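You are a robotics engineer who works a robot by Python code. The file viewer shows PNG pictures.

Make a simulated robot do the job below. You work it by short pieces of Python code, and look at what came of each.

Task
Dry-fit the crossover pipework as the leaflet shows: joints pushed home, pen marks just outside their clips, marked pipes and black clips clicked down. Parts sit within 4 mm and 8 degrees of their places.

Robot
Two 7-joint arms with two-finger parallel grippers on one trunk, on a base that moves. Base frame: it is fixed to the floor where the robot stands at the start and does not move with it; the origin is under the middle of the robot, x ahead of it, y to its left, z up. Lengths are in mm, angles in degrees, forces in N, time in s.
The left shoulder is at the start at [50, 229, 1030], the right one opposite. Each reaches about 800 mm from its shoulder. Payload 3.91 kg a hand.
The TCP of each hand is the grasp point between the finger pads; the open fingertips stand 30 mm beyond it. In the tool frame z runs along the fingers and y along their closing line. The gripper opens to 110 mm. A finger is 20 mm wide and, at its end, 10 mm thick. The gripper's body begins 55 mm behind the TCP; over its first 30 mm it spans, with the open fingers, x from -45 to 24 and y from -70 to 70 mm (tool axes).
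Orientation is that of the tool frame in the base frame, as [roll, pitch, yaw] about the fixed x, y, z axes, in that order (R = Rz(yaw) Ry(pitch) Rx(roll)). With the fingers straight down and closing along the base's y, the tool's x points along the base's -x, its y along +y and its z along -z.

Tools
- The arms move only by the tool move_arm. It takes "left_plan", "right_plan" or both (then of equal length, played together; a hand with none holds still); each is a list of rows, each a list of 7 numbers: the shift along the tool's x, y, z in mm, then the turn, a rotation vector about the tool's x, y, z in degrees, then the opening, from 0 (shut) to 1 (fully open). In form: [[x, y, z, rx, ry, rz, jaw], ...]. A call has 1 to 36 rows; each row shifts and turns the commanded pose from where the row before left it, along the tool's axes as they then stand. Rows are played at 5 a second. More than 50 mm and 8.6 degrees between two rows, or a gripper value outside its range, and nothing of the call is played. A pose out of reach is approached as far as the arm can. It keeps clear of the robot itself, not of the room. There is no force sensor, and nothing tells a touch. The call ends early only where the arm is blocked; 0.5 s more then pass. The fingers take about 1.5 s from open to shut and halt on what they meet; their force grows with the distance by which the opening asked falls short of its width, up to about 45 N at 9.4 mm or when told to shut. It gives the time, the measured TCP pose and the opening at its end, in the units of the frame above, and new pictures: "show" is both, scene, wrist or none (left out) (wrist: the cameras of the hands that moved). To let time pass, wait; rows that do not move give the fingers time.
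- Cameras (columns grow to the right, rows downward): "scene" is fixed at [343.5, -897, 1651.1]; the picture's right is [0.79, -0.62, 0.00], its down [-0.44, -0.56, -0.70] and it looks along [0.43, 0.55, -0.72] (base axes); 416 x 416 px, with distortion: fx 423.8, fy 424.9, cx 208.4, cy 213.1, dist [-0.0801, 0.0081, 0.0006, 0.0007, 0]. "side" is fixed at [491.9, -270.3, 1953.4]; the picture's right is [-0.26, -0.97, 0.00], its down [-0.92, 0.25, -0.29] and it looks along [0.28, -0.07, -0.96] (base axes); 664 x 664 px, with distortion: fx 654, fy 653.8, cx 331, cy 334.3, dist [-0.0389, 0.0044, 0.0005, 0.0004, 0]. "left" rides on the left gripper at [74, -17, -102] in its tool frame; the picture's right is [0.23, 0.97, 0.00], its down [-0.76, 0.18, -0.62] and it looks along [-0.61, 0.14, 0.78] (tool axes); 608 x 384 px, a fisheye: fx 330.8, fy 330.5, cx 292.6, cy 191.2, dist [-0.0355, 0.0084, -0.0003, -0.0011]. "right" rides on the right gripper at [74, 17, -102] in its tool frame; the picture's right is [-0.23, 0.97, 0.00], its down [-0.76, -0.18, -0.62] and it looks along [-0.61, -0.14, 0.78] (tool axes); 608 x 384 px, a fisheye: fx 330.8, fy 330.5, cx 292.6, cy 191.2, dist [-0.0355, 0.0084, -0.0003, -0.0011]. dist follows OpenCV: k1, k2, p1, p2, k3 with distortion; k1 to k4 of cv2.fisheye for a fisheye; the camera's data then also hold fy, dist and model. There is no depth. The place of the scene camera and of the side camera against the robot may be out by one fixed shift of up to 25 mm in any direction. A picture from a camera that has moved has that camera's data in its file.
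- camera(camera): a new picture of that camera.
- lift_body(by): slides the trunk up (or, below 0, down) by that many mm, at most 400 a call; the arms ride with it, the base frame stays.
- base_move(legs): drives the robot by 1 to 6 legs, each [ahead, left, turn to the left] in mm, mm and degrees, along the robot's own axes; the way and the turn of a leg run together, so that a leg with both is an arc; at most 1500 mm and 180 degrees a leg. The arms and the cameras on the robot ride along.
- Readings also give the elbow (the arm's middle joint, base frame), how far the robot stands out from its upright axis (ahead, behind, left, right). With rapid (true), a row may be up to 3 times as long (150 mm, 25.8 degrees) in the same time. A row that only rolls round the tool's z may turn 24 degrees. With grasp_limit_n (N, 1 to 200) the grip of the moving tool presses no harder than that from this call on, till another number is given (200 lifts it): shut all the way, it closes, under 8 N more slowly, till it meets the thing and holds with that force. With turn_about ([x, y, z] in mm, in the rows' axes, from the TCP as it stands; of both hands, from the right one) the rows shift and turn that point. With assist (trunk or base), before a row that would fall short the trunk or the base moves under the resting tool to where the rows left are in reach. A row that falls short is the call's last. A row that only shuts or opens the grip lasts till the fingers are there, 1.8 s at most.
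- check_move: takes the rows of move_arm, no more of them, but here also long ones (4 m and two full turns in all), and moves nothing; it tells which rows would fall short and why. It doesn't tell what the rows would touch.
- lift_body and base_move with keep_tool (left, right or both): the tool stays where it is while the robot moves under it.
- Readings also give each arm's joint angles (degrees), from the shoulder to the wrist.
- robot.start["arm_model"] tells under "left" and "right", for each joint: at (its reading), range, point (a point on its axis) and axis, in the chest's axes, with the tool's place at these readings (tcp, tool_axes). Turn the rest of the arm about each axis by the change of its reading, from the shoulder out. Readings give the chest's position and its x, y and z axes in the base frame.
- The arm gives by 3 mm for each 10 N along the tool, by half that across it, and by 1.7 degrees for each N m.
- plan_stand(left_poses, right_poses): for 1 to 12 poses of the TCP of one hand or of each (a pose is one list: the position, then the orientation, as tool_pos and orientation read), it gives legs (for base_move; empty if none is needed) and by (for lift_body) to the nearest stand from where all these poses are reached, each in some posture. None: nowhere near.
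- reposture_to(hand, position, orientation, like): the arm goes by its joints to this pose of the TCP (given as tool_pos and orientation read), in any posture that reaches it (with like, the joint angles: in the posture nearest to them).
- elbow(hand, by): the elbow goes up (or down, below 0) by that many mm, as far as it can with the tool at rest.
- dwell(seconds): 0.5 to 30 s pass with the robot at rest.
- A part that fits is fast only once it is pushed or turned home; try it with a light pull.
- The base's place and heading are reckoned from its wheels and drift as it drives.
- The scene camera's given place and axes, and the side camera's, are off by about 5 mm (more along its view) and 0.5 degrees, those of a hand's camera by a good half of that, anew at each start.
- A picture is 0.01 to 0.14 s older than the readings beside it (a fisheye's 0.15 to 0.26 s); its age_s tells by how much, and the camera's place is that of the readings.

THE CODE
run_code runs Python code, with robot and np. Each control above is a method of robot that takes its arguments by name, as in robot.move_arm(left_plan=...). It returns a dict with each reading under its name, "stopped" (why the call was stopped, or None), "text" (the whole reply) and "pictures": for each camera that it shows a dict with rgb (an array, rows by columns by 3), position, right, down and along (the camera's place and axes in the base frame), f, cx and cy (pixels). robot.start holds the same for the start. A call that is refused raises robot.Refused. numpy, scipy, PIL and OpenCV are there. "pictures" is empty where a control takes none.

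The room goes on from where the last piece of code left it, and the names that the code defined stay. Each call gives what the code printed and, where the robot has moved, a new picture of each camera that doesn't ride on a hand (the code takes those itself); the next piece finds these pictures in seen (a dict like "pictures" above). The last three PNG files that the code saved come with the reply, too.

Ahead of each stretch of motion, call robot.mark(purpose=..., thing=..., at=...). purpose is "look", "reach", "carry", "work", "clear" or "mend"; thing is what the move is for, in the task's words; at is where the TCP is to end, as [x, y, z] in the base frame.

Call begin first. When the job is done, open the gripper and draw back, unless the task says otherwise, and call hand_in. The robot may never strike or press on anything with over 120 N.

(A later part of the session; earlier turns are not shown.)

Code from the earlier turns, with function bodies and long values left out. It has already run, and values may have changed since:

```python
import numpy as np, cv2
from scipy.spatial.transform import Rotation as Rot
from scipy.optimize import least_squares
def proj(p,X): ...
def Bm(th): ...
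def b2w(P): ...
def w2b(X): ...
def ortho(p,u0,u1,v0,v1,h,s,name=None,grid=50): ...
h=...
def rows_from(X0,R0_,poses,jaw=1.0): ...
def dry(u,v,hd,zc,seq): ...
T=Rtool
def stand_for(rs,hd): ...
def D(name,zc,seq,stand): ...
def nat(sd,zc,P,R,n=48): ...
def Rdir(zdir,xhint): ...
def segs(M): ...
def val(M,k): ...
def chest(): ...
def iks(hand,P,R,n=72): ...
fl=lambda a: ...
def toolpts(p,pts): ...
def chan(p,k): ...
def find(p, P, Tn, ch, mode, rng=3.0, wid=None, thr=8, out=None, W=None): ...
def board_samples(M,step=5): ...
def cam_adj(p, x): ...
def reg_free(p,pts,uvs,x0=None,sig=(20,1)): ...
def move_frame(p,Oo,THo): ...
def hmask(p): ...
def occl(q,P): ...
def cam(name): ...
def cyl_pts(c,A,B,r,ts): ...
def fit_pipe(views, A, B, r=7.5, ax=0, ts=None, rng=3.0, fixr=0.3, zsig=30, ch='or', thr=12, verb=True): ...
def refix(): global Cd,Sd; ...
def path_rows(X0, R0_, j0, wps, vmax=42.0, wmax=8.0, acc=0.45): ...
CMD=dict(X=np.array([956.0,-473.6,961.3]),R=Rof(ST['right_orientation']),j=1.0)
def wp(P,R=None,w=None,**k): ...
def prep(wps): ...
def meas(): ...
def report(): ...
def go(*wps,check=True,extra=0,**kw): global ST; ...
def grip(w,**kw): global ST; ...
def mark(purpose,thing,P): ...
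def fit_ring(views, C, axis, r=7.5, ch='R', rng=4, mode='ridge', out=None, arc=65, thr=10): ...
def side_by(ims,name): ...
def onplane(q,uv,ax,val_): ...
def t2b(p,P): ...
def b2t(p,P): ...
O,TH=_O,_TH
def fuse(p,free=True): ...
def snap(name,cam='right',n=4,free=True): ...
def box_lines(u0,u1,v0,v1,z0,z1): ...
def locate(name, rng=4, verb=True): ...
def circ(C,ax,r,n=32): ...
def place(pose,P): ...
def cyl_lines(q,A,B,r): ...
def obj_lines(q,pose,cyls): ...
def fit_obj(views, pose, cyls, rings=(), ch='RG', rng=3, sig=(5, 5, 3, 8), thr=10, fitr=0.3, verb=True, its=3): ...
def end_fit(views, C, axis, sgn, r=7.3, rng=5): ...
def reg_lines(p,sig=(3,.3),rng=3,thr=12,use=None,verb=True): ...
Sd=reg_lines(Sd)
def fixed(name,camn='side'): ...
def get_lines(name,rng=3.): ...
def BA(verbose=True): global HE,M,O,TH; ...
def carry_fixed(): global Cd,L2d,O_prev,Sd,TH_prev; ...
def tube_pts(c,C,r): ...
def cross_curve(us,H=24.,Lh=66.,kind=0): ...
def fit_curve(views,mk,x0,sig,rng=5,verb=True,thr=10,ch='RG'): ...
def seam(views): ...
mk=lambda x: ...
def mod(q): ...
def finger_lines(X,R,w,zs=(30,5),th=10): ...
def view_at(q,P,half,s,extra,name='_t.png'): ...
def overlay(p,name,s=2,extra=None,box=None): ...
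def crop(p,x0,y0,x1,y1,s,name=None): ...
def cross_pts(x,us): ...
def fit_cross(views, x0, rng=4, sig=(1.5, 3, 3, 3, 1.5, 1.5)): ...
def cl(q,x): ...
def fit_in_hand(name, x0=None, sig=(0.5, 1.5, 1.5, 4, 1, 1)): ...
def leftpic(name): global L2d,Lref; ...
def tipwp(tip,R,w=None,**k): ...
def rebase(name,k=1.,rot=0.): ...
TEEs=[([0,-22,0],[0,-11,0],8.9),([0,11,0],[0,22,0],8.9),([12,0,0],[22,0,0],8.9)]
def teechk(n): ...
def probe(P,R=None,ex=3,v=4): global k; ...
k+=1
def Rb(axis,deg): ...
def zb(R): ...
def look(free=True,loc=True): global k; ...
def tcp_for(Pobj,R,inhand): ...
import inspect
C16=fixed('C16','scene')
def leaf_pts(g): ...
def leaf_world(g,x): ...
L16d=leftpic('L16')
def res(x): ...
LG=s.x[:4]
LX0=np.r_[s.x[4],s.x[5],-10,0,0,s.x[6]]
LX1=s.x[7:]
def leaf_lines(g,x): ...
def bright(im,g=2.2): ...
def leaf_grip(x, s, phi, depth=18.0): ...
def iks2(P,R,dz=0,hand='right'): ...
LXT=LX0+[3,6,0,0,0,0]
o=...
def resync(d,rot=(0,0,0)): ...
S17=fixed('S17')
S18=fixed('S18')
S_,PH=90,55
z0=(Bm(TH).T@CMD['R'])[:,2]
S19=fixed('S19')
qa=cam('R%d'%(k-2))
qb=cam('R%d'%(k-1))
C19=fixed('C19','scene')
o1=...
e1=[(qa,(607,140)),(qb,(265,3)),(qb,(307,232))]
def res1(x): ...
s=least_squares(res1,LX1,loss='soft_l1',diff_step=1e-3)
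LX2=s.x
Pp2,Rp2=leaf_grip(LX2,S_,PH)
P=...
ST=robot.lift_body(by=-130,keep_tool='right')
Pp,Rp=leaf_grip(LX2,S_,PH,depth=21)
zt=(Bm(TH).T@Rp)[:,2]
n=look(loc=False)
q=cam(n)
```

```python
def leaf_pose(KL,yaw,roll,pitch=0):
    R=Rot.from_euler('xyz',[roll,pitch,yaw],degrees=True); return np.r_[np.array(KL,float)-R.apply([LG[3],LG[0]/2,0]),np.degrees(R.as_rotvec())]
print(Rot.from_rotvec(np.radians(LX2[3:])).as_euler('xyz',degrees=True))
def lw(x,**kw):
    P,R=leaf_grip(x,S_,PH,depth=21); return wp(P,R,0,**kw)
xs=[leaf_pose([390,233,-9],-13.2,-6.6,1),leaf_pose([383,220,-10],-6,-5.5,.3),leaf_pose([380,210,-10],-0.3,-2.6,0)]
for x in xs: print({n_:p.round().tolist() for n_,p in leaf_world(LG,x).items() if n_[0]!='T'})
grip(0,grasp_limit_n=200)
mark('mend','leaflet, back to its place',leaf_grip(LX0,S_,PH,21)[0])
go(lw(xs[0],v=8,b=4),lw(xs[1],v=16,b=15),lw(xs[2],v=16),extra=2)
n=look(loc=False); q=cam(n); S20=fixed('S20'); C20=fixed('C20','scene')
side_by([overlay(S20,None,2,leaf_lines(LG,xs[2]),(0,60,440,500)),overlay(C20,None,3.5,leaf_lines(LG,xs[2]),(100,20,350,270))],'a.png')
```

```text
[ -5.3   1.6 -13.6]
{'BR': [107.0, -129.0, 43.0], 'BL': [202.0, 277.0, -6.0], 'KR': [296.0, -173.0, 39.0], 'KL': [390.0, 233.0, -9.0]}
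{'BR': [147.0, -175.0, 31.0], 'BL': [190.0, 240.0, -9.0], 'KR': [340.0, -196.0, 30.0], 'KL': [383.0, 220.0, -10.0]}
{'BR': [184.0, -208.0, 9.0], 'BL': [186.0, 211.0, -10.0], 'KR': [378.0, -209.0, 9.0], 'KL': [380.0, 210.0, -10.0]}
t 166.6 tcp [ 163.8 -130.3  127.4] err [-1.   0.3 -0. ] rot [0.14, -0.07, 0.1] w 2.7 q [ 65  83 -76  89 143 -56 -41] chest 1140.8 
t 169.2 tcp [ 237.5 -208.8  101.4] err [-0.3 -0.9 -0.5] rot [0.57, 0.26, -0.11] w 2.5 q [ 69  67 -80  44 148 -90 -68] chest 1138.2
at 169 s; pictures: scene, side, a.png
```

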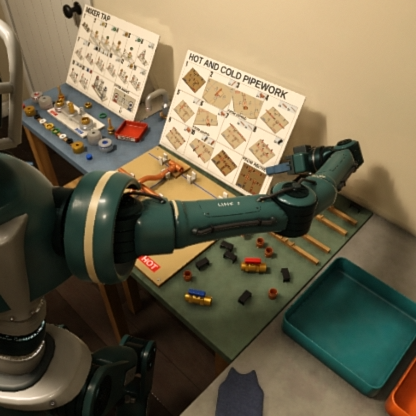

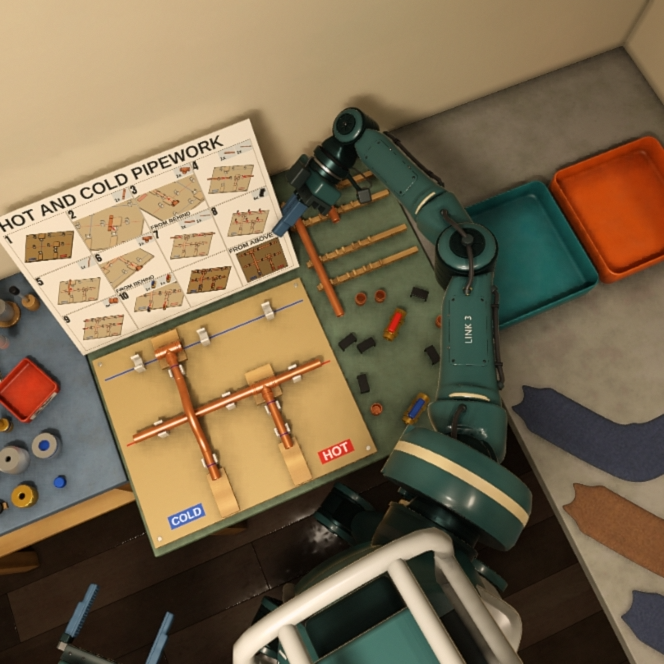

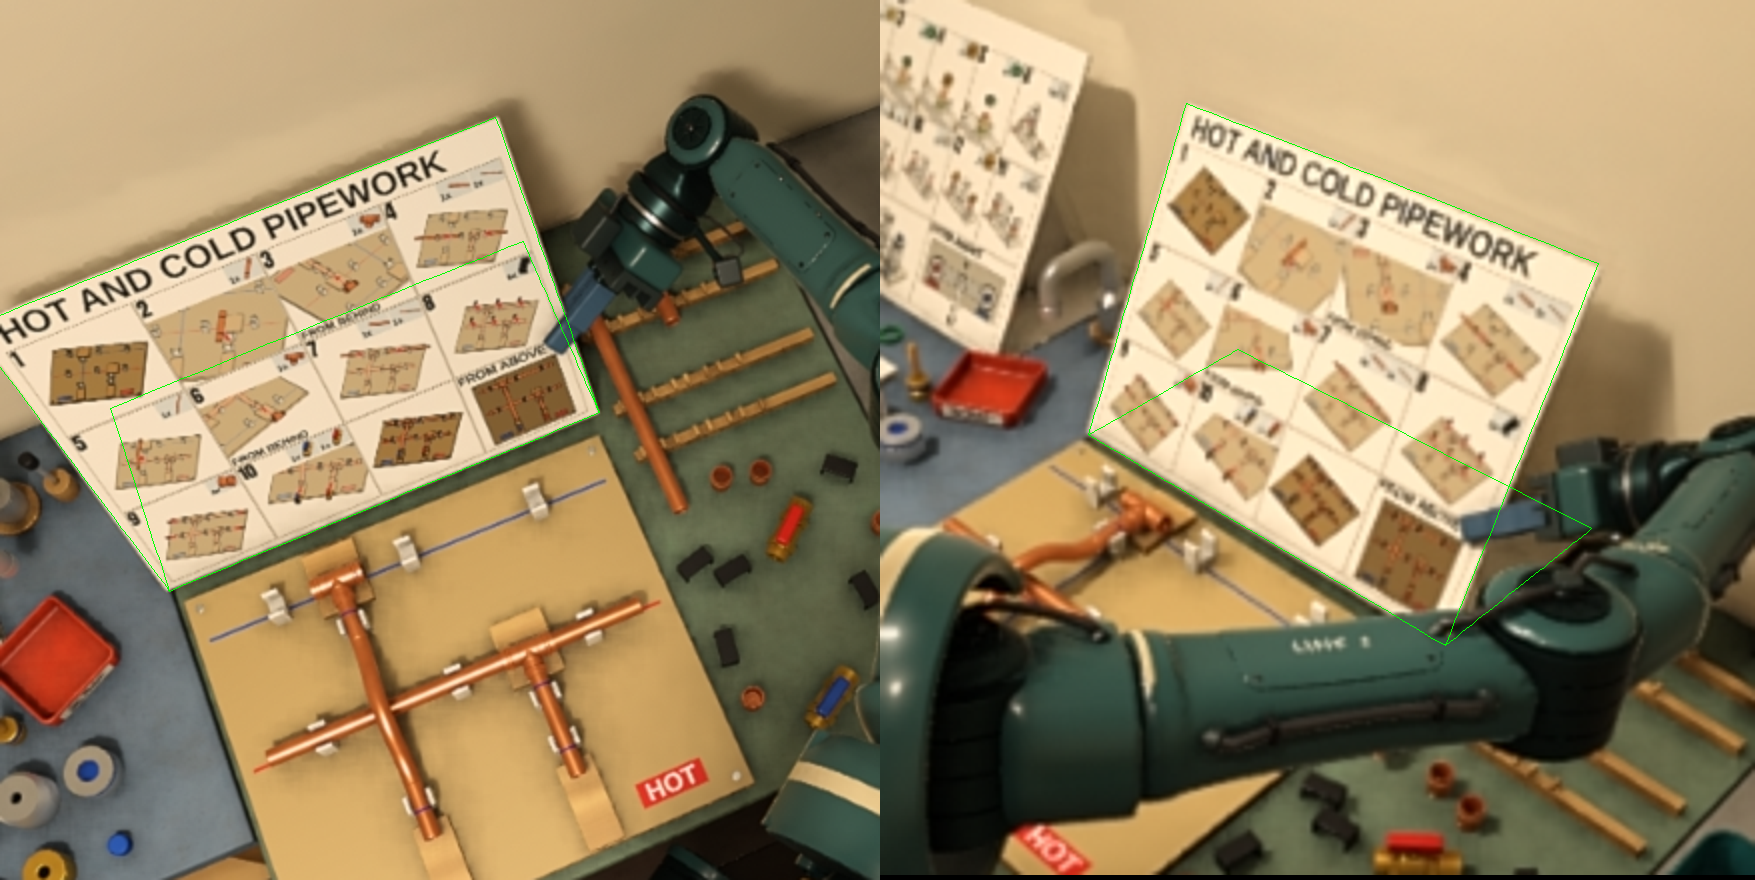

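```python
xe=leaf_pose([380,209,-10],-0.1,0.1,0)
go(lw(xe,v=8),extra=1)
grip(22)
P=w2b(CMD['X']); zt=(Bm(TH).T@CMD['R'])[:,2]; Ra=CMD['R'].copy()
Rg=T(0,0,-18); G=np.array([160,-240,7.5]); ih=np.array([0,0,22.5]); Pg=tcp_for(G,Rg,ih); zg=(Bm(TH).T@Rg)[:,2]
mark('reach','long cold main pipe',Pg)
def slerp(Ra,Rb_,t): return Rot.from_rotvec(Rot.from_matrix(Rb_@Ra.T).as_rotvec()*t).as_matrix()@Ra
go(wp(P-42*zt,v=22,b=8),wp([195,-270,120],slerp(Ra,Rg,.45),24,b=30),wp(Pg-40*zg,Rg,24),extra=2)
n=look(); q=cam(n); S21=fixed('S21')
side_by([overlay(S21,None,2,leaf_lines(LG,LX0),(0,60,440,500)),overlay(q,None,1.5,[np.linspace([67,-240,7.5],[292,-240,7.5],30)])],'a.png')
```

```text
t 170.6 tcp [ 239.1 -212.3   85.5] err [-0.2  1.9  3.5] rot [-0.41, 0.47, 0.32] w 2.5 q [ 62  63 -68  37 143 -94 -71] chest 1139.4 
t 171.4 tcp [ 239.6 -214.4   82.6] err [ 0.3 -0.2  0.6] rot [0.08, 0.13, 0.32] w 21.7 q [ 61  63 -68  37 144 -94 -72] chest 1140.5 
t 174.9 tcp [ 141.  -240.1   68.4] err [ 0.3 -0.1  1.5] rot [0.1, -0.0, -0.06] w 23.9 q [ 53  90 -64 116  68 -71  66] chest 1138.9 
true tcp [ 140.4 -240.6   68.5] - cmd [-0.3 -0.6  1.5] rot [-0.03, -0.11, -0.02] n 61 med 0.02
at 175 s; pictures: scene, side, a.png
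```

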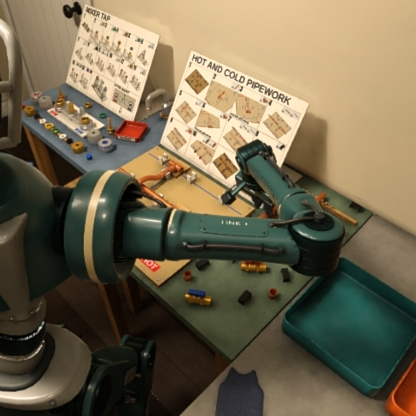

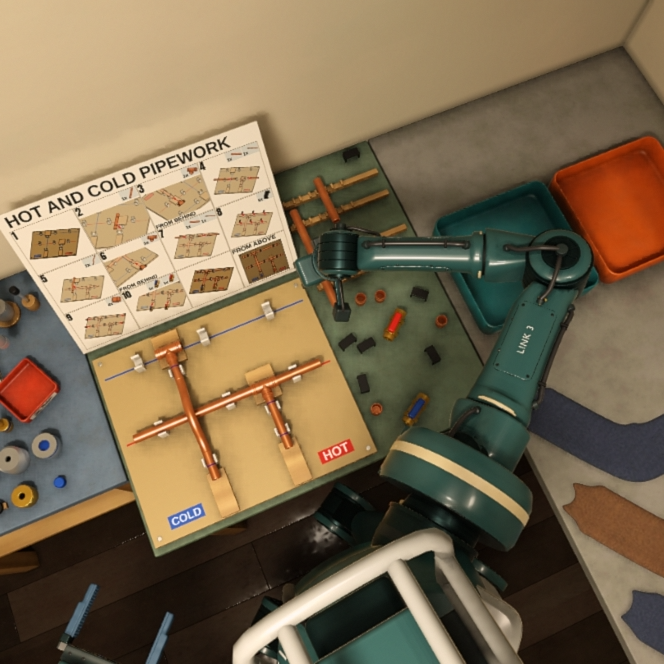

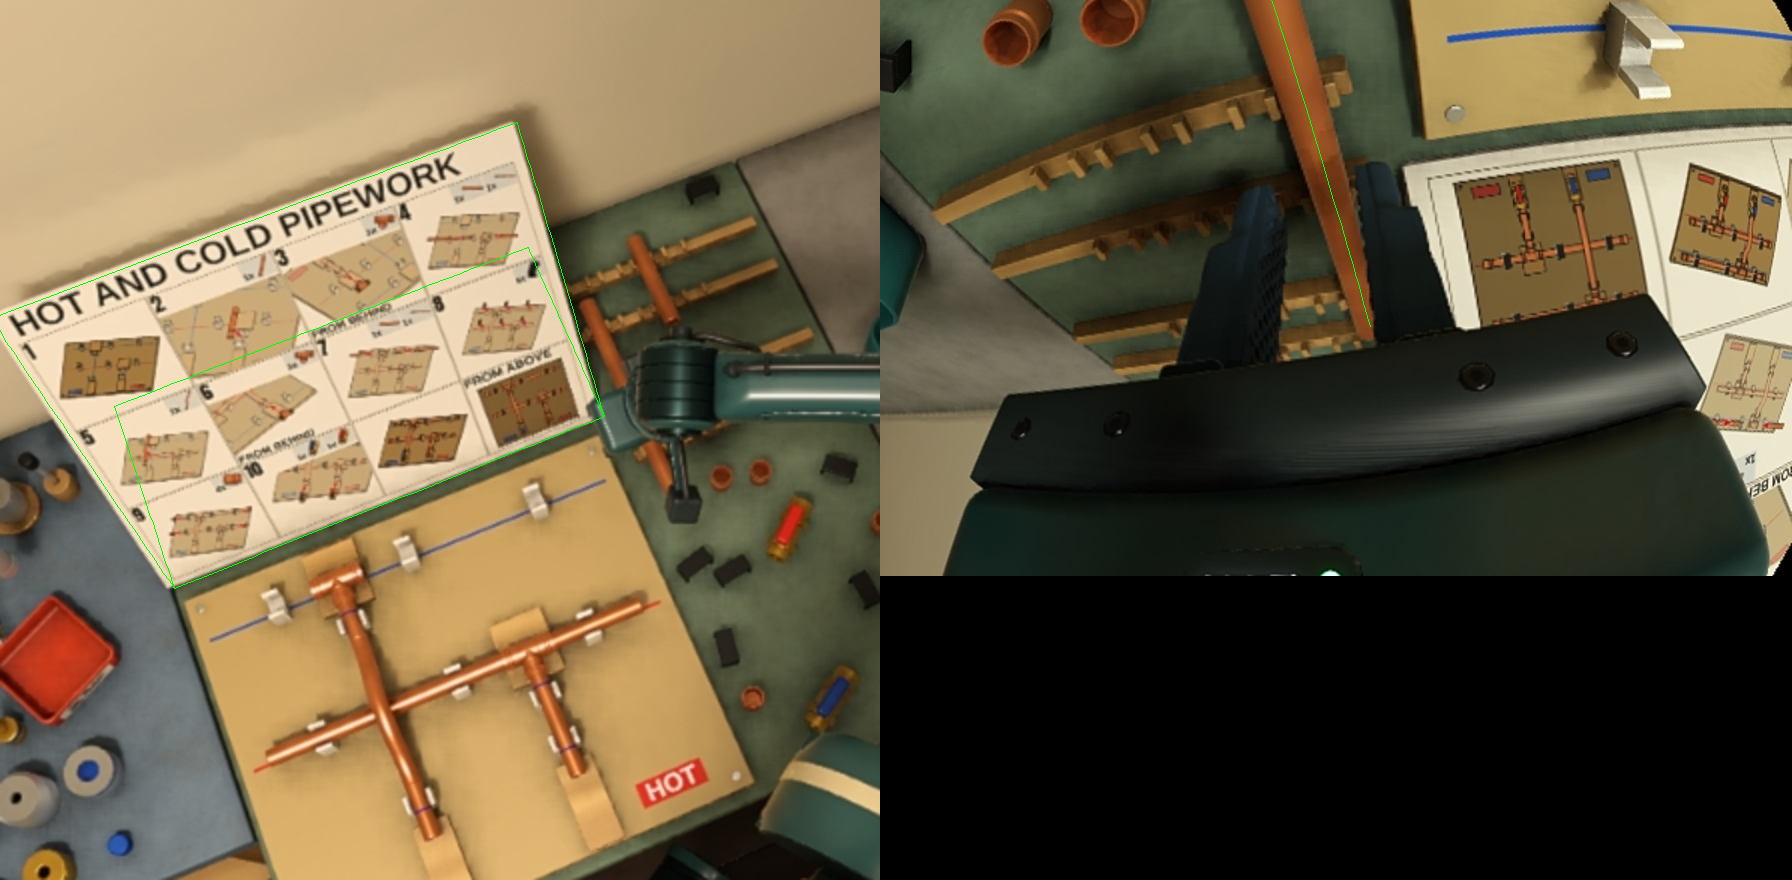

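```python
a,b=fit_pipe([(S21,.3),(q,.3)],[70,-240,7.5],[290,-240,7.5],ax=0,ch='RG',zsig=1e-4,rng=3)
print('ends',67+end_fit([S20,S19],[67,a[1],7.5],[1,0,0],-1,rng=4),292+end_fit([S21],[292,b[1],7.5],[1,0,0],1,rng=4))
C21=fixed('C21','scene'); L21=None
print(TEEs)
for qq in (S21,S20,S17): 
    print(fit_obj([(qq,.3)],[124.6,64.7,19.9,180],TEEs,[],rng=2,sig=(5,5,.0001,8),verb=False).round(2))
qn=np.array(ST['right_joint angles'])
def reach(P,R,dzs=(0,60,130)):
    o=[]
    for dz in dzs:
        sol=[a for a in iks2(P,R,dz) if a[0][5]<0 and a[2]>3]
        if sol: b=min(sol,key=lambda a:np.abs(a[0]-[60,80,-90,100,70,-60,30])[:5].sum()); o.append((len(sol),b[0].round().astype(int).tolist()))
        else: o.append(None)
    print(np.round(P),o)
for P,R in (([45,-240,95],T(0,0,-18)),([60,-170,95],T(60,0,-18)),([124,-100,58],T(90,0,-18)),([321,-307,27],T(0,0,-30)),([124,170,40],T(90,0,-30)),([124,170,70],T(90,0,-30)),([348,-390,20],T(0,0,-28)),([348,-390,20],T(90,28,0)),([348,-390,20],T(90,-28,0))): reach(P,R)
```

```text
[  70.   -239.93    7.5 ] [ 290.   -240.55    7.5 ] r 7.37 n [30, 29] med 0.43
ends [68.6 68.7] [292.9]
[([0, -22, 0], [0, -11, 0], 8.9), ([0, 11, 0], [0, 22, 0], 8.9), ([12, 0, 0], [22, 0, 0], 8.9)]
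[124.7  64.8  19.9 179.4]
[124.8  64.9  19.9 179.5]
[124.8  64.8  19.9 179.3]
[  45 -240   95] [(30, [80, 100, -89, 137, 67, -78, 76]), (30, [49, 97, -74, 134, 57, -66, 84]), (45, [-35, 82, 2, 128, 44, -66, 83])]
[  60 -170   95] [(29, [54, 93, -62, 128, 82, -65, 12]), (32, [108, 90, -128, 125, 74, -56, 15]), (37, [54, 84, -86, 119, 64, -47, 18])]
[ 124 -100   58] [(30, [69, 72, -77, 103, 90, -68, -26]), (31, [66, 70, -84, 99, 87, -59, -28]), (42, [61, 65, -89, 92, 86, -49, -30])]
[ 321 -307   27] [(65, [68, 77, -84, 73, 69, -49, 42]), (56, [61, 72, -85, 67, 69, -41, 44]), (56, [54, 64, -87, 56, 70, -32, 43])]
[124 170  40] [(34, [66, 29, -68, 71, 77, -63, -19]), (34, [61, 26, -69, 65, 75, -57, -23]), (36, [61, 23, -81, 54, 85, -46, -30])]
[124 170  70] [(34, [69, 29, -68, 73, 78, -66, -18]), (34, [63, 28, -68, 68, 76, -60, -21]), (36, [61, 25, -75, 60, 79, -51, -27])]
[ 348 -390   20] [(56, [63, 75, -78, 54, 84, -47, 18]), (57, [62, 70, -89, 46, 94, -38, 14]), (57, [54, 58, -88, 27, 109, -32, -1])]
[ 348 -390   20] [(56, [63, 75, -78, 54, 84, -47, -72]), (57, [62, 70, -89, 46, 94, -38, -76]), (57, [54, 58, -88, 27, 109, -32, -91])]
[ 348 -390   20] [None, None, None]
at 175 s; pictures: none, as the robot has not moved
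```

```python
def leaf_clear(Pts):
    # least distance of board points from the leaflet's solid wedge
    Pts=np.atleast_2d(Pts); al=LG[2]; n=np.array([-np.cos(al),0,np.sin(al)]); d1=np.maximum((Pts-[186,0,-10])@n,186-Pts[:,0]); d2=np.maximum(-213-Pts[:,1],Pts[:,1]-210)
    return np.where((d1>0)&(d2>0),np.hypot(d1,d2),np.maximum(d1,d2)).min()
HAND=np.array([[x,y,z] for x,z,yy in ((-45,-55,70),(24,-55,70),(-45,-85,70),(-72,-95,25),(-72,-130,25),(95,-102,40),(-10,30,25),(10,30,25)) for y in (-yy,yy)],float)
def path_clear(wps,held=None,X0=None,R0=None):
    ps=path_rows(CMD['X'] if X0 is None else b2w(X0),CMD['R'] if R0 is None else R0,CMD['j'],[dict(w,R=w['R'],j=0) for w in wps])
    h=min(leaf_clear(w2b(X+HAND@R.T)) for X,R,j in ps); o=min(leaf_clear(w2b(X+held@R.T)) for X,R,j in ps) if held is not None else None
    print('rows',len(ps),'clear of leaflet: hand',round(h),'held',o and round(o)); return h,o
G=np.array([160,-240.2,7.5]); Pg=tcp_for(G,Rg,ih)
held=(b2w(np.linspace([68,-240,7.5],[293,-240,7.5],12))-b2w(Pg))@Rg
def ow(G,R,**k): return wp(tcp_for(G,R,ih),R,**k)
Rf=T(90,0,-18); Gf=np.array([124.5,55.7-133.2,19.9])
W=[ow([158,-241,45],Rg,v=25,b=15),ow([66,-243,68],Rg,b=12),ow([72,-185,68],T(48,0,-18),b=35),ow([112,-110,58],T(86,0,-18),b=12),ow(Gf+[0,-20,21],Rf,v=25)]
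h,o=path_clear(W,held,Pg,Rg); assert h>25 and o>20
go(wp(Pg-[0,0,.6],Rg,23,v=25),extra=1)
grip(0)
mark('carry','long cold main pipe',tcp_for(Gf,Rf,ih))
go(*W,extra=3)
n=look(); q=cam(n); S22=fixed('S22')
a,b=fit_pipe([(S22,.3),(q,.3)],[124.5,-185,40.9],[124.5,30,40.9],ax=1,ch='RG',zsig=3,rng=4)
side_by([overlay(q,None,1.5,[np.linspace(a,b,30)]),ortho(S22,60,190,-220,110,40,2.6)],'a.png')
```

```text
rows 17 clear of leaflet: hand 24 held 27
Traceback (most recent call last):
  File "code115", line 15, in <module>
    h,o=path_clear(W,held,Pg,Rg); assert h>25 and o>20
                                         ^^^^^^^^^^^^^
AssertionError
at 175 s; pictures: none, as the robot has not moved
```

```python
go(wp(Pg-[0,0,.6],Rg,23,v=25),extra=1)
grip(0)
mark('carry','long cold main pipe',tcp_for(Gf,Rf,ih))
go(*W,extra=3)
n=look(); q=cam(n); S22=fixed('S22')
a,b=fit_pipe([(S22,.3),(q,.3)],[124.5,-185,40.9],[124.5,30,40.9],ax=1,ch='RG',zsig=3,rng=4)
side_by([overlay(q,None,1.5,[np.linspace(a,b,30)]),ortho(S22,60,190,-220,110,40,2.6)],'a.png')
```

```text
t 176.0 tcp [ 153.2 -240.5   27.3] err [ 0.1 -0.3 -1. ] rot [-0.0, 0.1, 0.01] w 23.9 q [ 49  87 -67 111  65 -66  66] chest 1138.9 
t 176.8 tcp [ 153.3 -240.4   27.5] err [ 0.3 -0.2 -0.8] rot [-0.0, 0.1, 0.01] w 13.9 q [ 49  87 -67 111  65 -66  66] chest 1138.9 
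t 180.9 tcp [ 124.8 -103.7   62. ] err [ 0.3  0.7 -0.3] rot [-0.1, -0.1, 0.18] w 13.9 q [ 56  72 -62 104  87 -72 -27] chest 1139.5 
true tcp [ 124.6 -104.1   62.7] - cmd [0.1 0.3 0.4] rot [-0.08, -0.12, 0.1] n 34 med 0.11
[ 124.8  -185.     41.16] [124.36  30.    41.18] r 7.43 n [33, 15] med 0.76
at 181 s; pictures: scene, side, a.png
```

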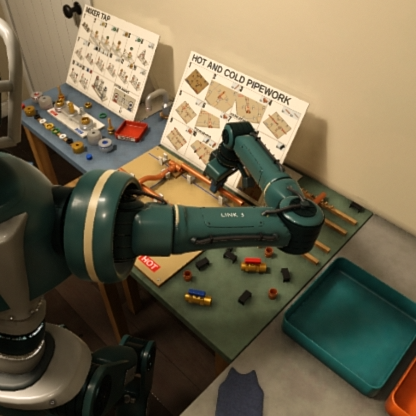

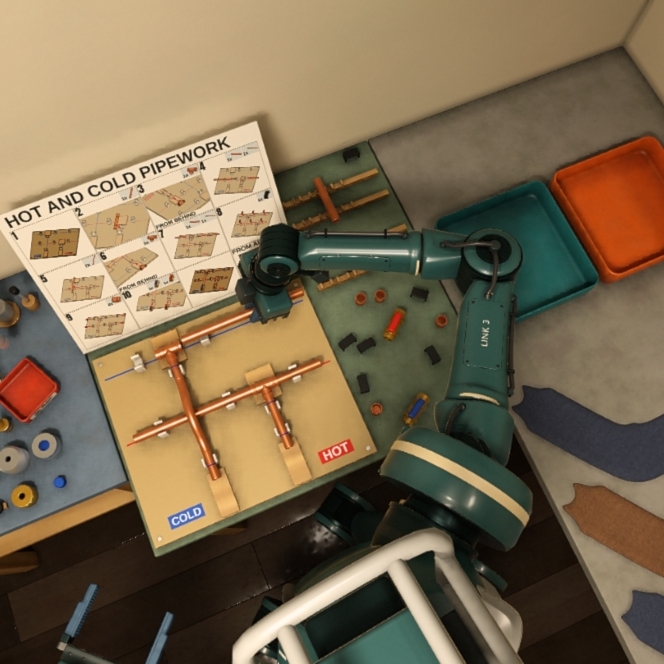

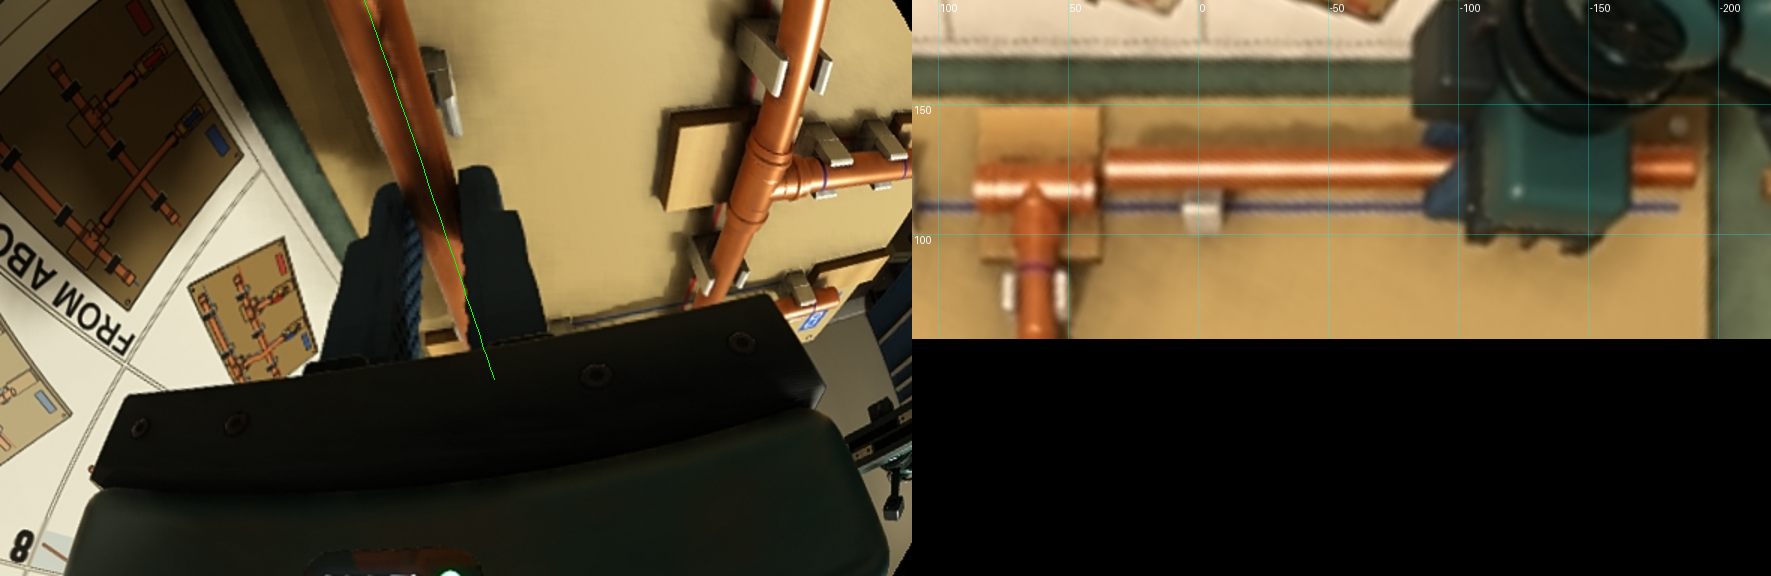

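```python
go(ow(Gf+[-.1,-20,-.4],Rf,v=12,b=1.5),ow(Gf+[-.1,-8,-.3],Rf,v=5),extra=3)
n=look(); q=cam(n); S23=fixed('S23')
print(fit_obj([(S23,.3)],[124.6,64.7,19.9,180],TEEs,[],rng=2,sig=(5,5,.0001,8),verb=False).round(2))
print('outer end',-177.3+end_fit([S23,q],[124.5,-177.3,19.9],[0,1,0],-1,rng=4))
side_by([overlay(q,None,1.3),ortho(S23,60,190,-220,110,20,3)],'a.png')
```

```text
t 182.6 tcp [123.7 -92.1  41.6] err [-0.7  0.3  0.6] rot [-0.1, -0.1, 0.18] w 13.9 q [ 55  69 -63 102  85 -70 -26] chest 1139.5 
true tcp [124.6 -92.2  41.2] - cmd [0.2 0.3 0.2] rot [-0.06, -0.2, -0.09] n 20 med 0.11
[124.7  64.9  19.9 179.5]
outer end [-178.   nan]
at 183 s; pictures: scene, side, a.png
```

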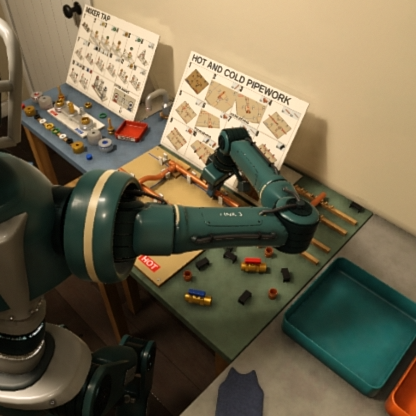

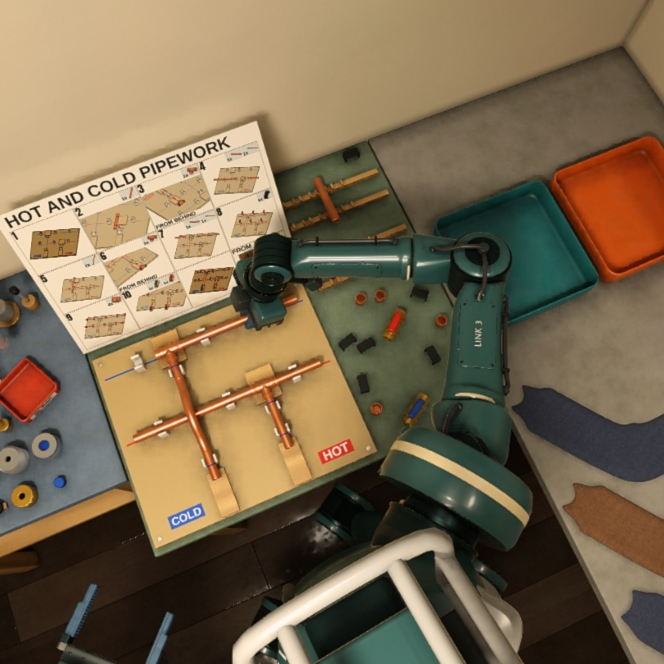

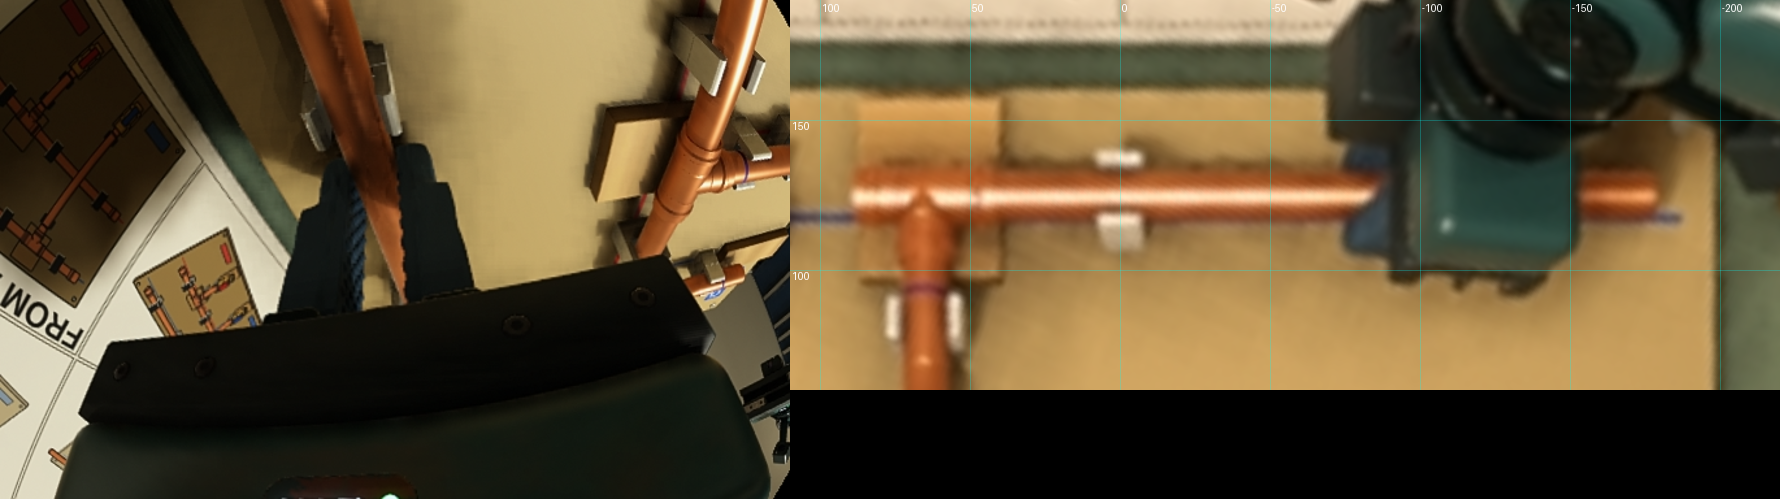

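```python
mark('work','long cold main pipe, pushed home',tcp_for(Gf,Rf,ih))
go(ow(Gf+[-.1,3.0,-.3],Rf,v=4),extra=3)
n=look(free=False); q=cam(n); S24=fixed('S24')
print(fit_obj([(S24,.3)],[124.6,64.7,19.9,180],TEEs,[],rng=2,sig=(5,5,.0001,8),verb=False).round(2))
print('outer end',-169.3+end_fit([S24],[124.5,-169.3,19.9],[0,1,0],-1,rng=4), 'hot short', -169.3+end_fit([S24],[0,-169.3,19.9],[0,1,0],-1,rng=4))
side_by([overlay(q,None,1.3),ortho(S24,60,190,-220,110,20,3)],'a.png')
```

```text
t 183.9 tcp [124.4 -84.3  42.2] err [ 0.  -2.9  1.2] rot [-0.1, 0.38, 0.03] w 13.9 q [ 56  67 -63 101  84 -71 -25] chest 1139.5 
true tcp [125.  -83.2  41.6] - cmd [ 0.6 -1.7  0.6] rot [-0.05, 0.16, -0.08] n 23 med 0.08
[124.9  65.7  19.9 181.1]
outer end [-169.] hot short [-170.4]
at 184 s; pictures: scene, side, a.png
```

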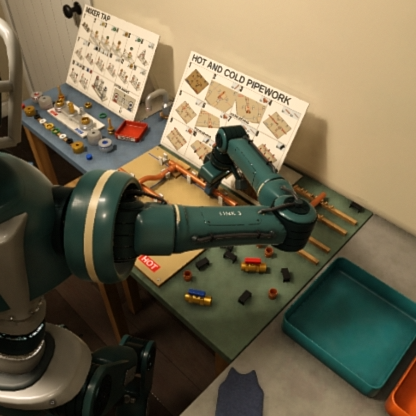

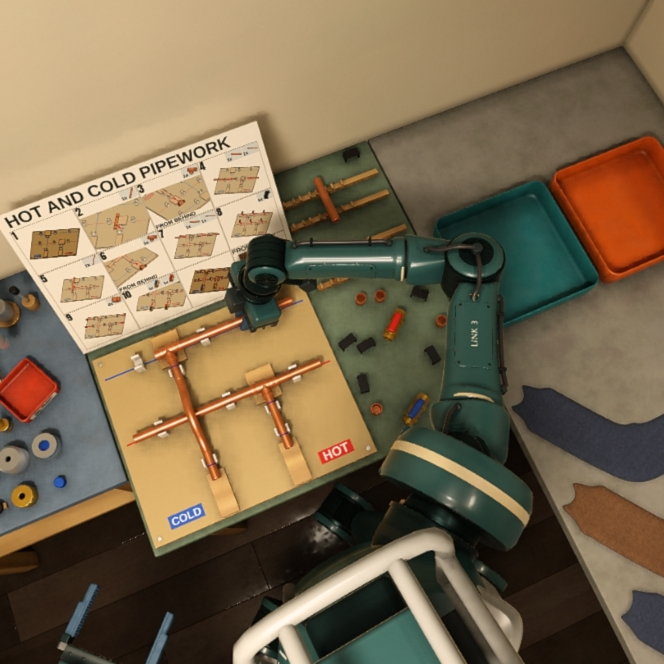

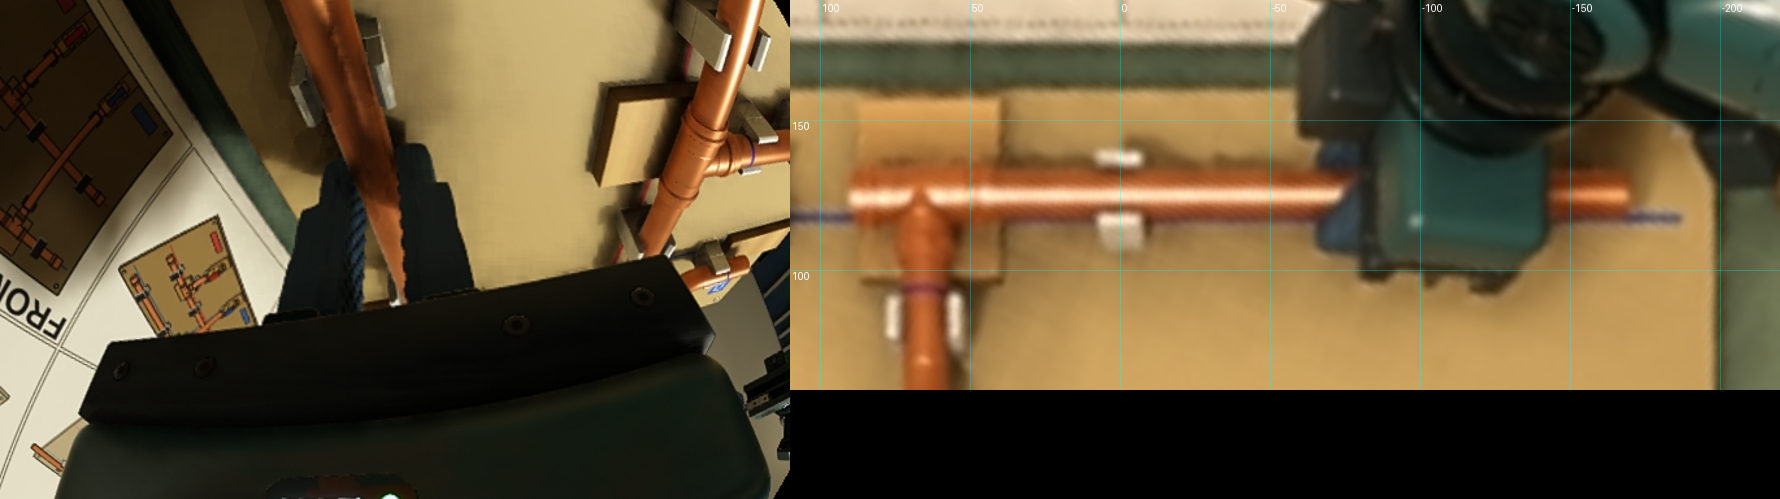

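```python
a,b=fit_pipe([(S24,.3),(C16,.5)],[248,-307.5,7.5],[335,-307.5,7.5],ax=0,ch='RG',zsig=1e-4,rng=3)
print('ends',244+end_fit([S24,Sd],[244,a[1],7.5],[1,0,0],-1,rng=4),339+end_fit([S24,Sd],[339,b[1],7.5],[1,0,0],1,rng=4))
go(ow(Gf+[-.1,1.3,-.1],Rf,v=4))
grip(25)
P=w2b(CMD['X']); zt=(Bm(TH).T@CMD['R'])[:,2]
Rg=T(0,0,-30); G=np.array([331.5,(a[1]+b[1])/2,7.5]); Pg=tcp_for(G,Rg,ih); zg=(Bm(TH).T@Rg)[:,2]
W=[wp(P-32*zt,Rf,v=25,b=12),wp([125,-200,95],T(55,0,-22),b=40),wp([190,-305,90],T(10,0,-28),24,b=40),wp(Pg-36*zg,Rg,23)]
h,o=path_clear(W); assert h>20
mark('reach','short cold main pipe',Pg)
go(*W,extra=3)
n=look(loc=False); q=cam(n); S25=fixed('S25')
print(fit_obj([(S25,.3)],[124.6,64.7,19.9,180],TEEs,[],rng=2,sig=(5,5,.0001,8),verb=False).round(2))
print('outer end',-169.3+end_fit([S25],[124.5,-169.3,19.9],[0,1,0],-1,rng=4))
a2,b2=fit_pipe([(q,.3)],[248,-307.5,7.5],[335,-307.5,7.5],ax=0,ch='RG',zsig=1e-4,rng=4)
side_by([overlay(q,None,1.5,[np.linspace(a,b,30)]),ortho(S25,60,190,-220,110,20,2.6)],'a.png')
```

```text
[ 248.   -307.59    7.5 ] [ 335.   -307.71    7.5 ] r 7.26 n [48, 29] med 0.33
ends [243.9 242.9] [337.7 337.7]
t 184.4 tcp [124.1 -84.5  41.8] err [-0.3 -1.3  0.6] rot [0.2, 0.19, -0.13] w 13.9 q [ 55  68 -63 101  84 -71 -25] chest 1139.5 
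t 185.0 tcp [124.2 -83.8  42. ] err [-0.2 -0.6  0.8] rot [0.1, 0.19, 0.47] w 24.6 q [ 55  67 -63 101  84 -71 -26] chest 1139.5 
rows 16 clear of leaflet: hand 23 held None
t 188.9 tcp [ 302.2 -308.6   57.3] err [-0.  -0.9 -0.8] rot [0.35, 0.1, 0.21] w 23.7 q [ 53  81 -62  82  66 -56  42] chest 1138.4 
[124.8  65.5  19.9 180.6]
outer end [-169.6]
[ 248.   -306.81    7.5 ] [ 335.   -306.98    7.5 ] r 7.36 n [42] med 0.34
at 189 s; pictures: scene, side, a.png
```

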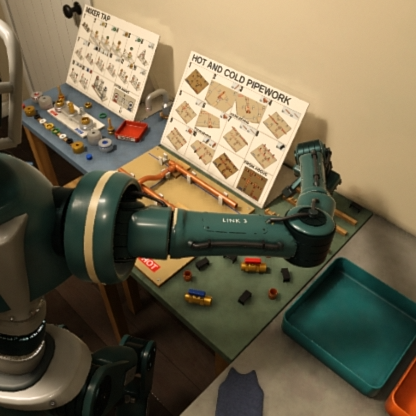

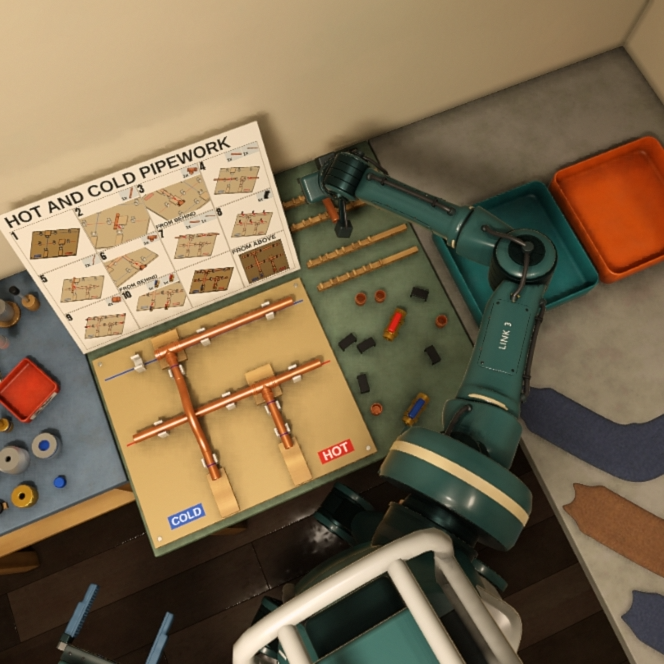

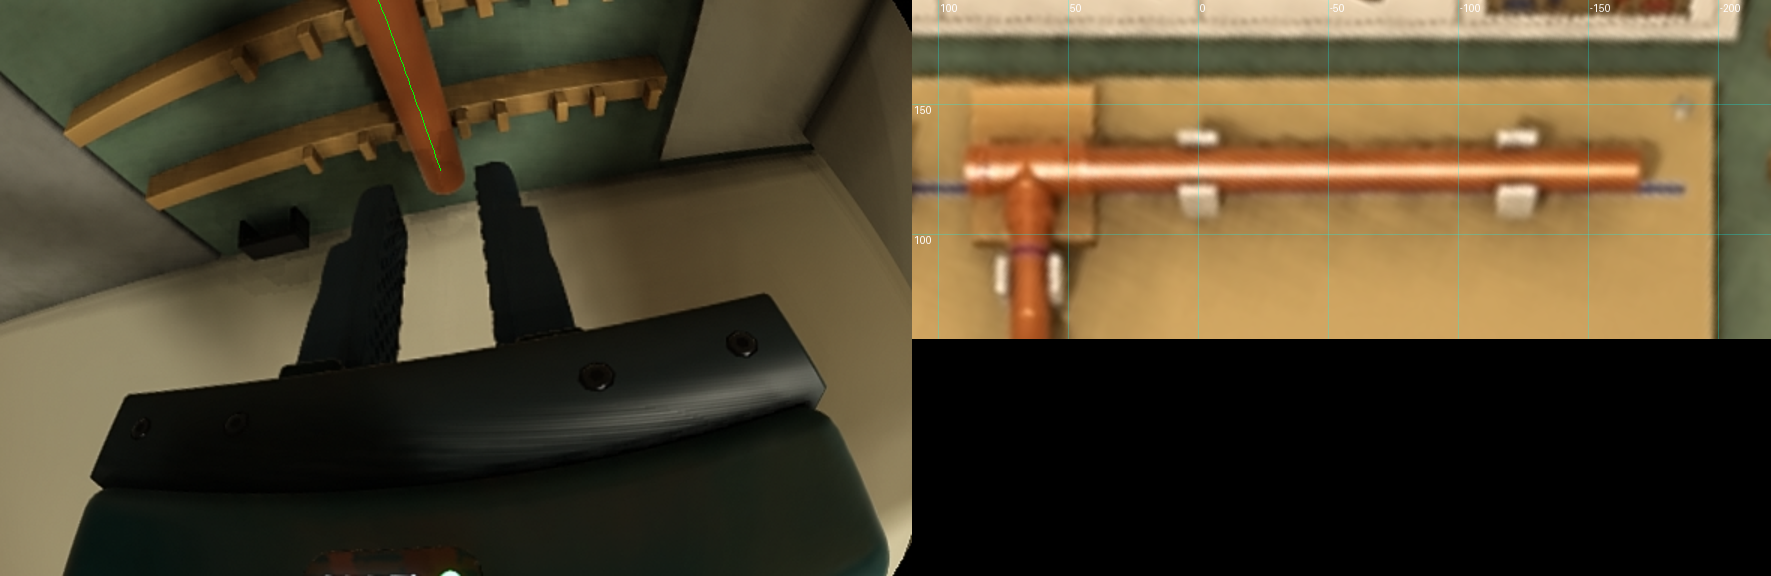

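```python
G=np.array([331.,-307.2,7.5]); Pg=tcp_for(G,Rg,ih)
held=(b2w(np.linspace([243.3,-307.2,7.5],[338,-307.2,7.5],8))-b2w(Pg))@Rg
Rf=T(90,0,-30); Gf=np.array([124.5,73.9+(331-243.3),19.9])
W=[ow([322,-308,45],Rg,v=25,b=15),ow([170,-305,80],T(15,0,-28),b=50),ow([95,-150,82],T(70,0,-28),b=60),ow([112,120,82],T(90,0,-30),b=40),ow(Gf+[0,20,24],Rf)]
h,o=path_clear(W,held,Pg,Rg); assert h>15 and o>20
go(wp(Pg+[-7,0,19],Rg,v=20,b=6),wp(Pg,Rg,23,v=14),extra=1)
grip(0)
mark('carry','short cold main pipe',tcp_for(Gf,Rf,ih))
go(*W,extra=3)
n=look(); q=cam(n); S26=fixed('S26')
a,b=fit_pipe([(S26,.3),(q,.3)],[124.5,96,43.9],[124.5,170,43.9],ax=1,ch='RG',zsig=3,rng=4)
side_by([overlay(q,None,1.5,[np.linspace(a,b,30)]),ortho(S26,60,190,20,230,40,3.6)],'a.png')
```

```text
rows 21 clear of leaflet: hand 24 held 80
t 190.1 tcp [ 320.4 -306.7   26.6] err [ 0.7  0.5 -0.3] rot [0.35, -0.1, 0.21] w 23.7 q [ 51  76 -62  74  65 -53  40] chest 1138.4 
t 190.9 tcp [ 320.4 -307.5   26.8] err [ 0.6 -0.3 -0.1] rot [0.26, -0.1, 0.16] w 13.6 q [ 51  76 -62  74  65 -53  40] chest 1138.4 
t 195.8 tcp [123.5 170.8  64.7] err [-1.   0.5  1.4] rot [0.2, -0.26, 0.26] w 13.6 q [ 67  29 -66  73  76 -66 -18] chest 1138.3 
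true tcp [124.6 171.   62.9] - cmd [ 0.1  0.7 -0.5] rot [0.23, 0.24, 0.83] n 49 med 0.09
[125.98  96.    39.77] [125.36 170.    39.76] r 7.77 n [13, 25] med 0.27
at 196 s; pictures: scene, side, a.png
```

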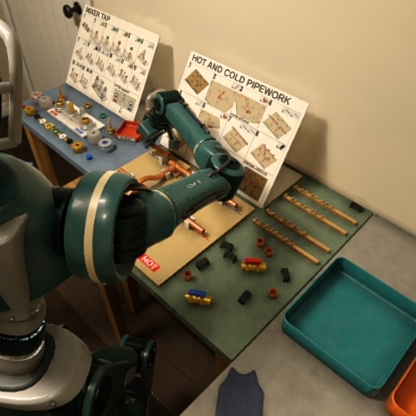

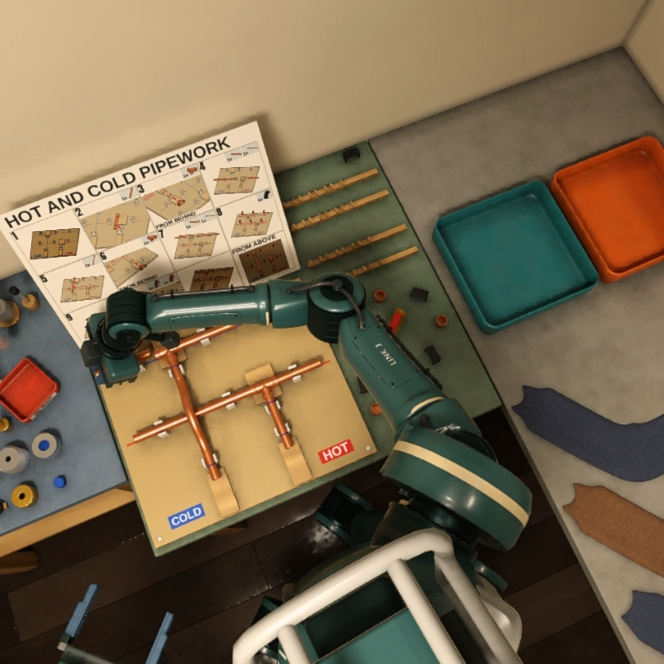

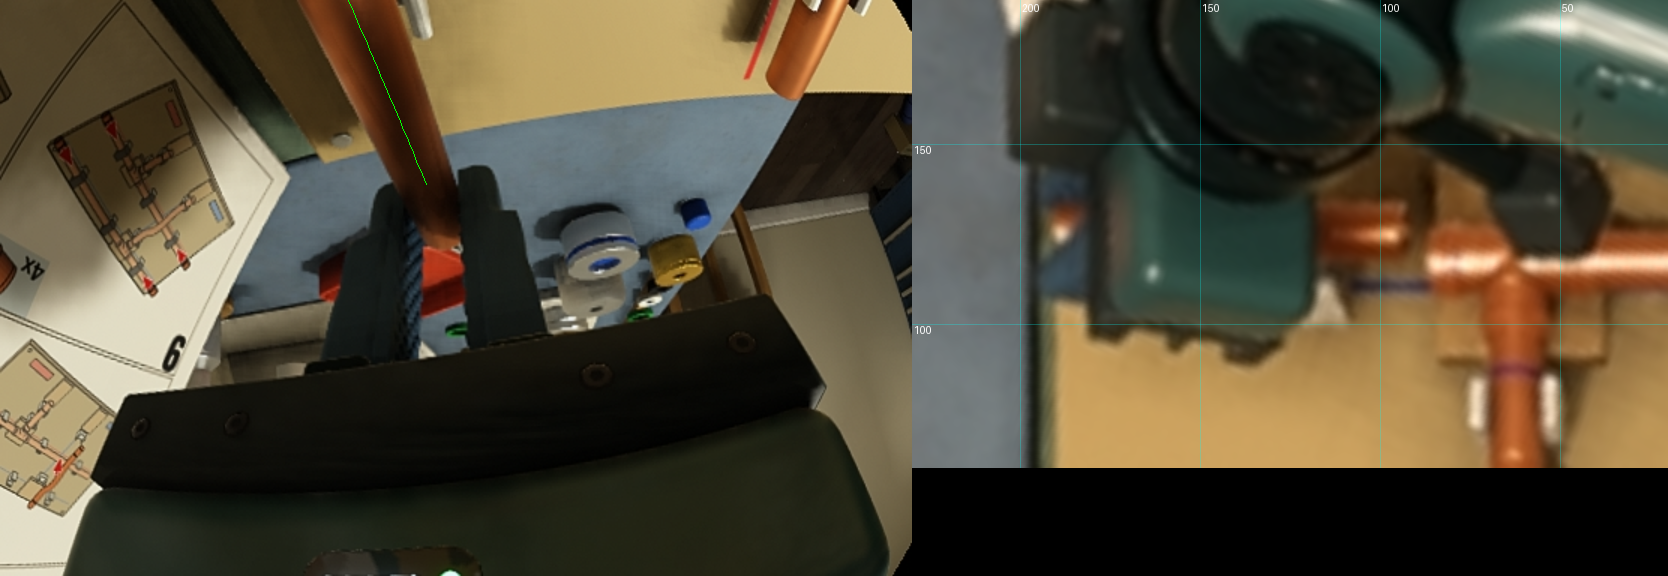

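```python
src=inspect.getsource(fit_pipe).replace('def fit_pipe','def fit_pipe2').replace('min(zsig,.3)','zsig'); exec(src)
L26=leftpic('L26')
a,b=fit_pipe2([(S26,.3),(q,.3),(L26,.3)],[125,96,41],[125,170,43],ax=1,ch='RG',zsig=10,rng=4)
a1,b1=fit_pipe2([(S26,.3),(q,.3)],[125,96,41],[125,170,43],ax=1,ch='RG',zsig=10,rng=4)
ln=[np.linspace(a+[0,0,d],b+[0,0,d],10) for d in (-7.5,7.5)]
side_by([view_at(L26,[124,130,35],50,8,ln),crop(L26,0,0,608,384,1.3)],'a.png')
```

```text
reg [0.21, -0.03, 0.24, 0.01, -0.03, 0.01] 127 0.202
[126.09  96.    39.33] [125.46 170.    39.27] r 7.81 n [13, 25, 0] med 0.33
[126.09  96.    39.33] [125.46 170.    39.27] r 7.81 n [13, 25] med 0.33
at 196 s; pictures: a.png
```

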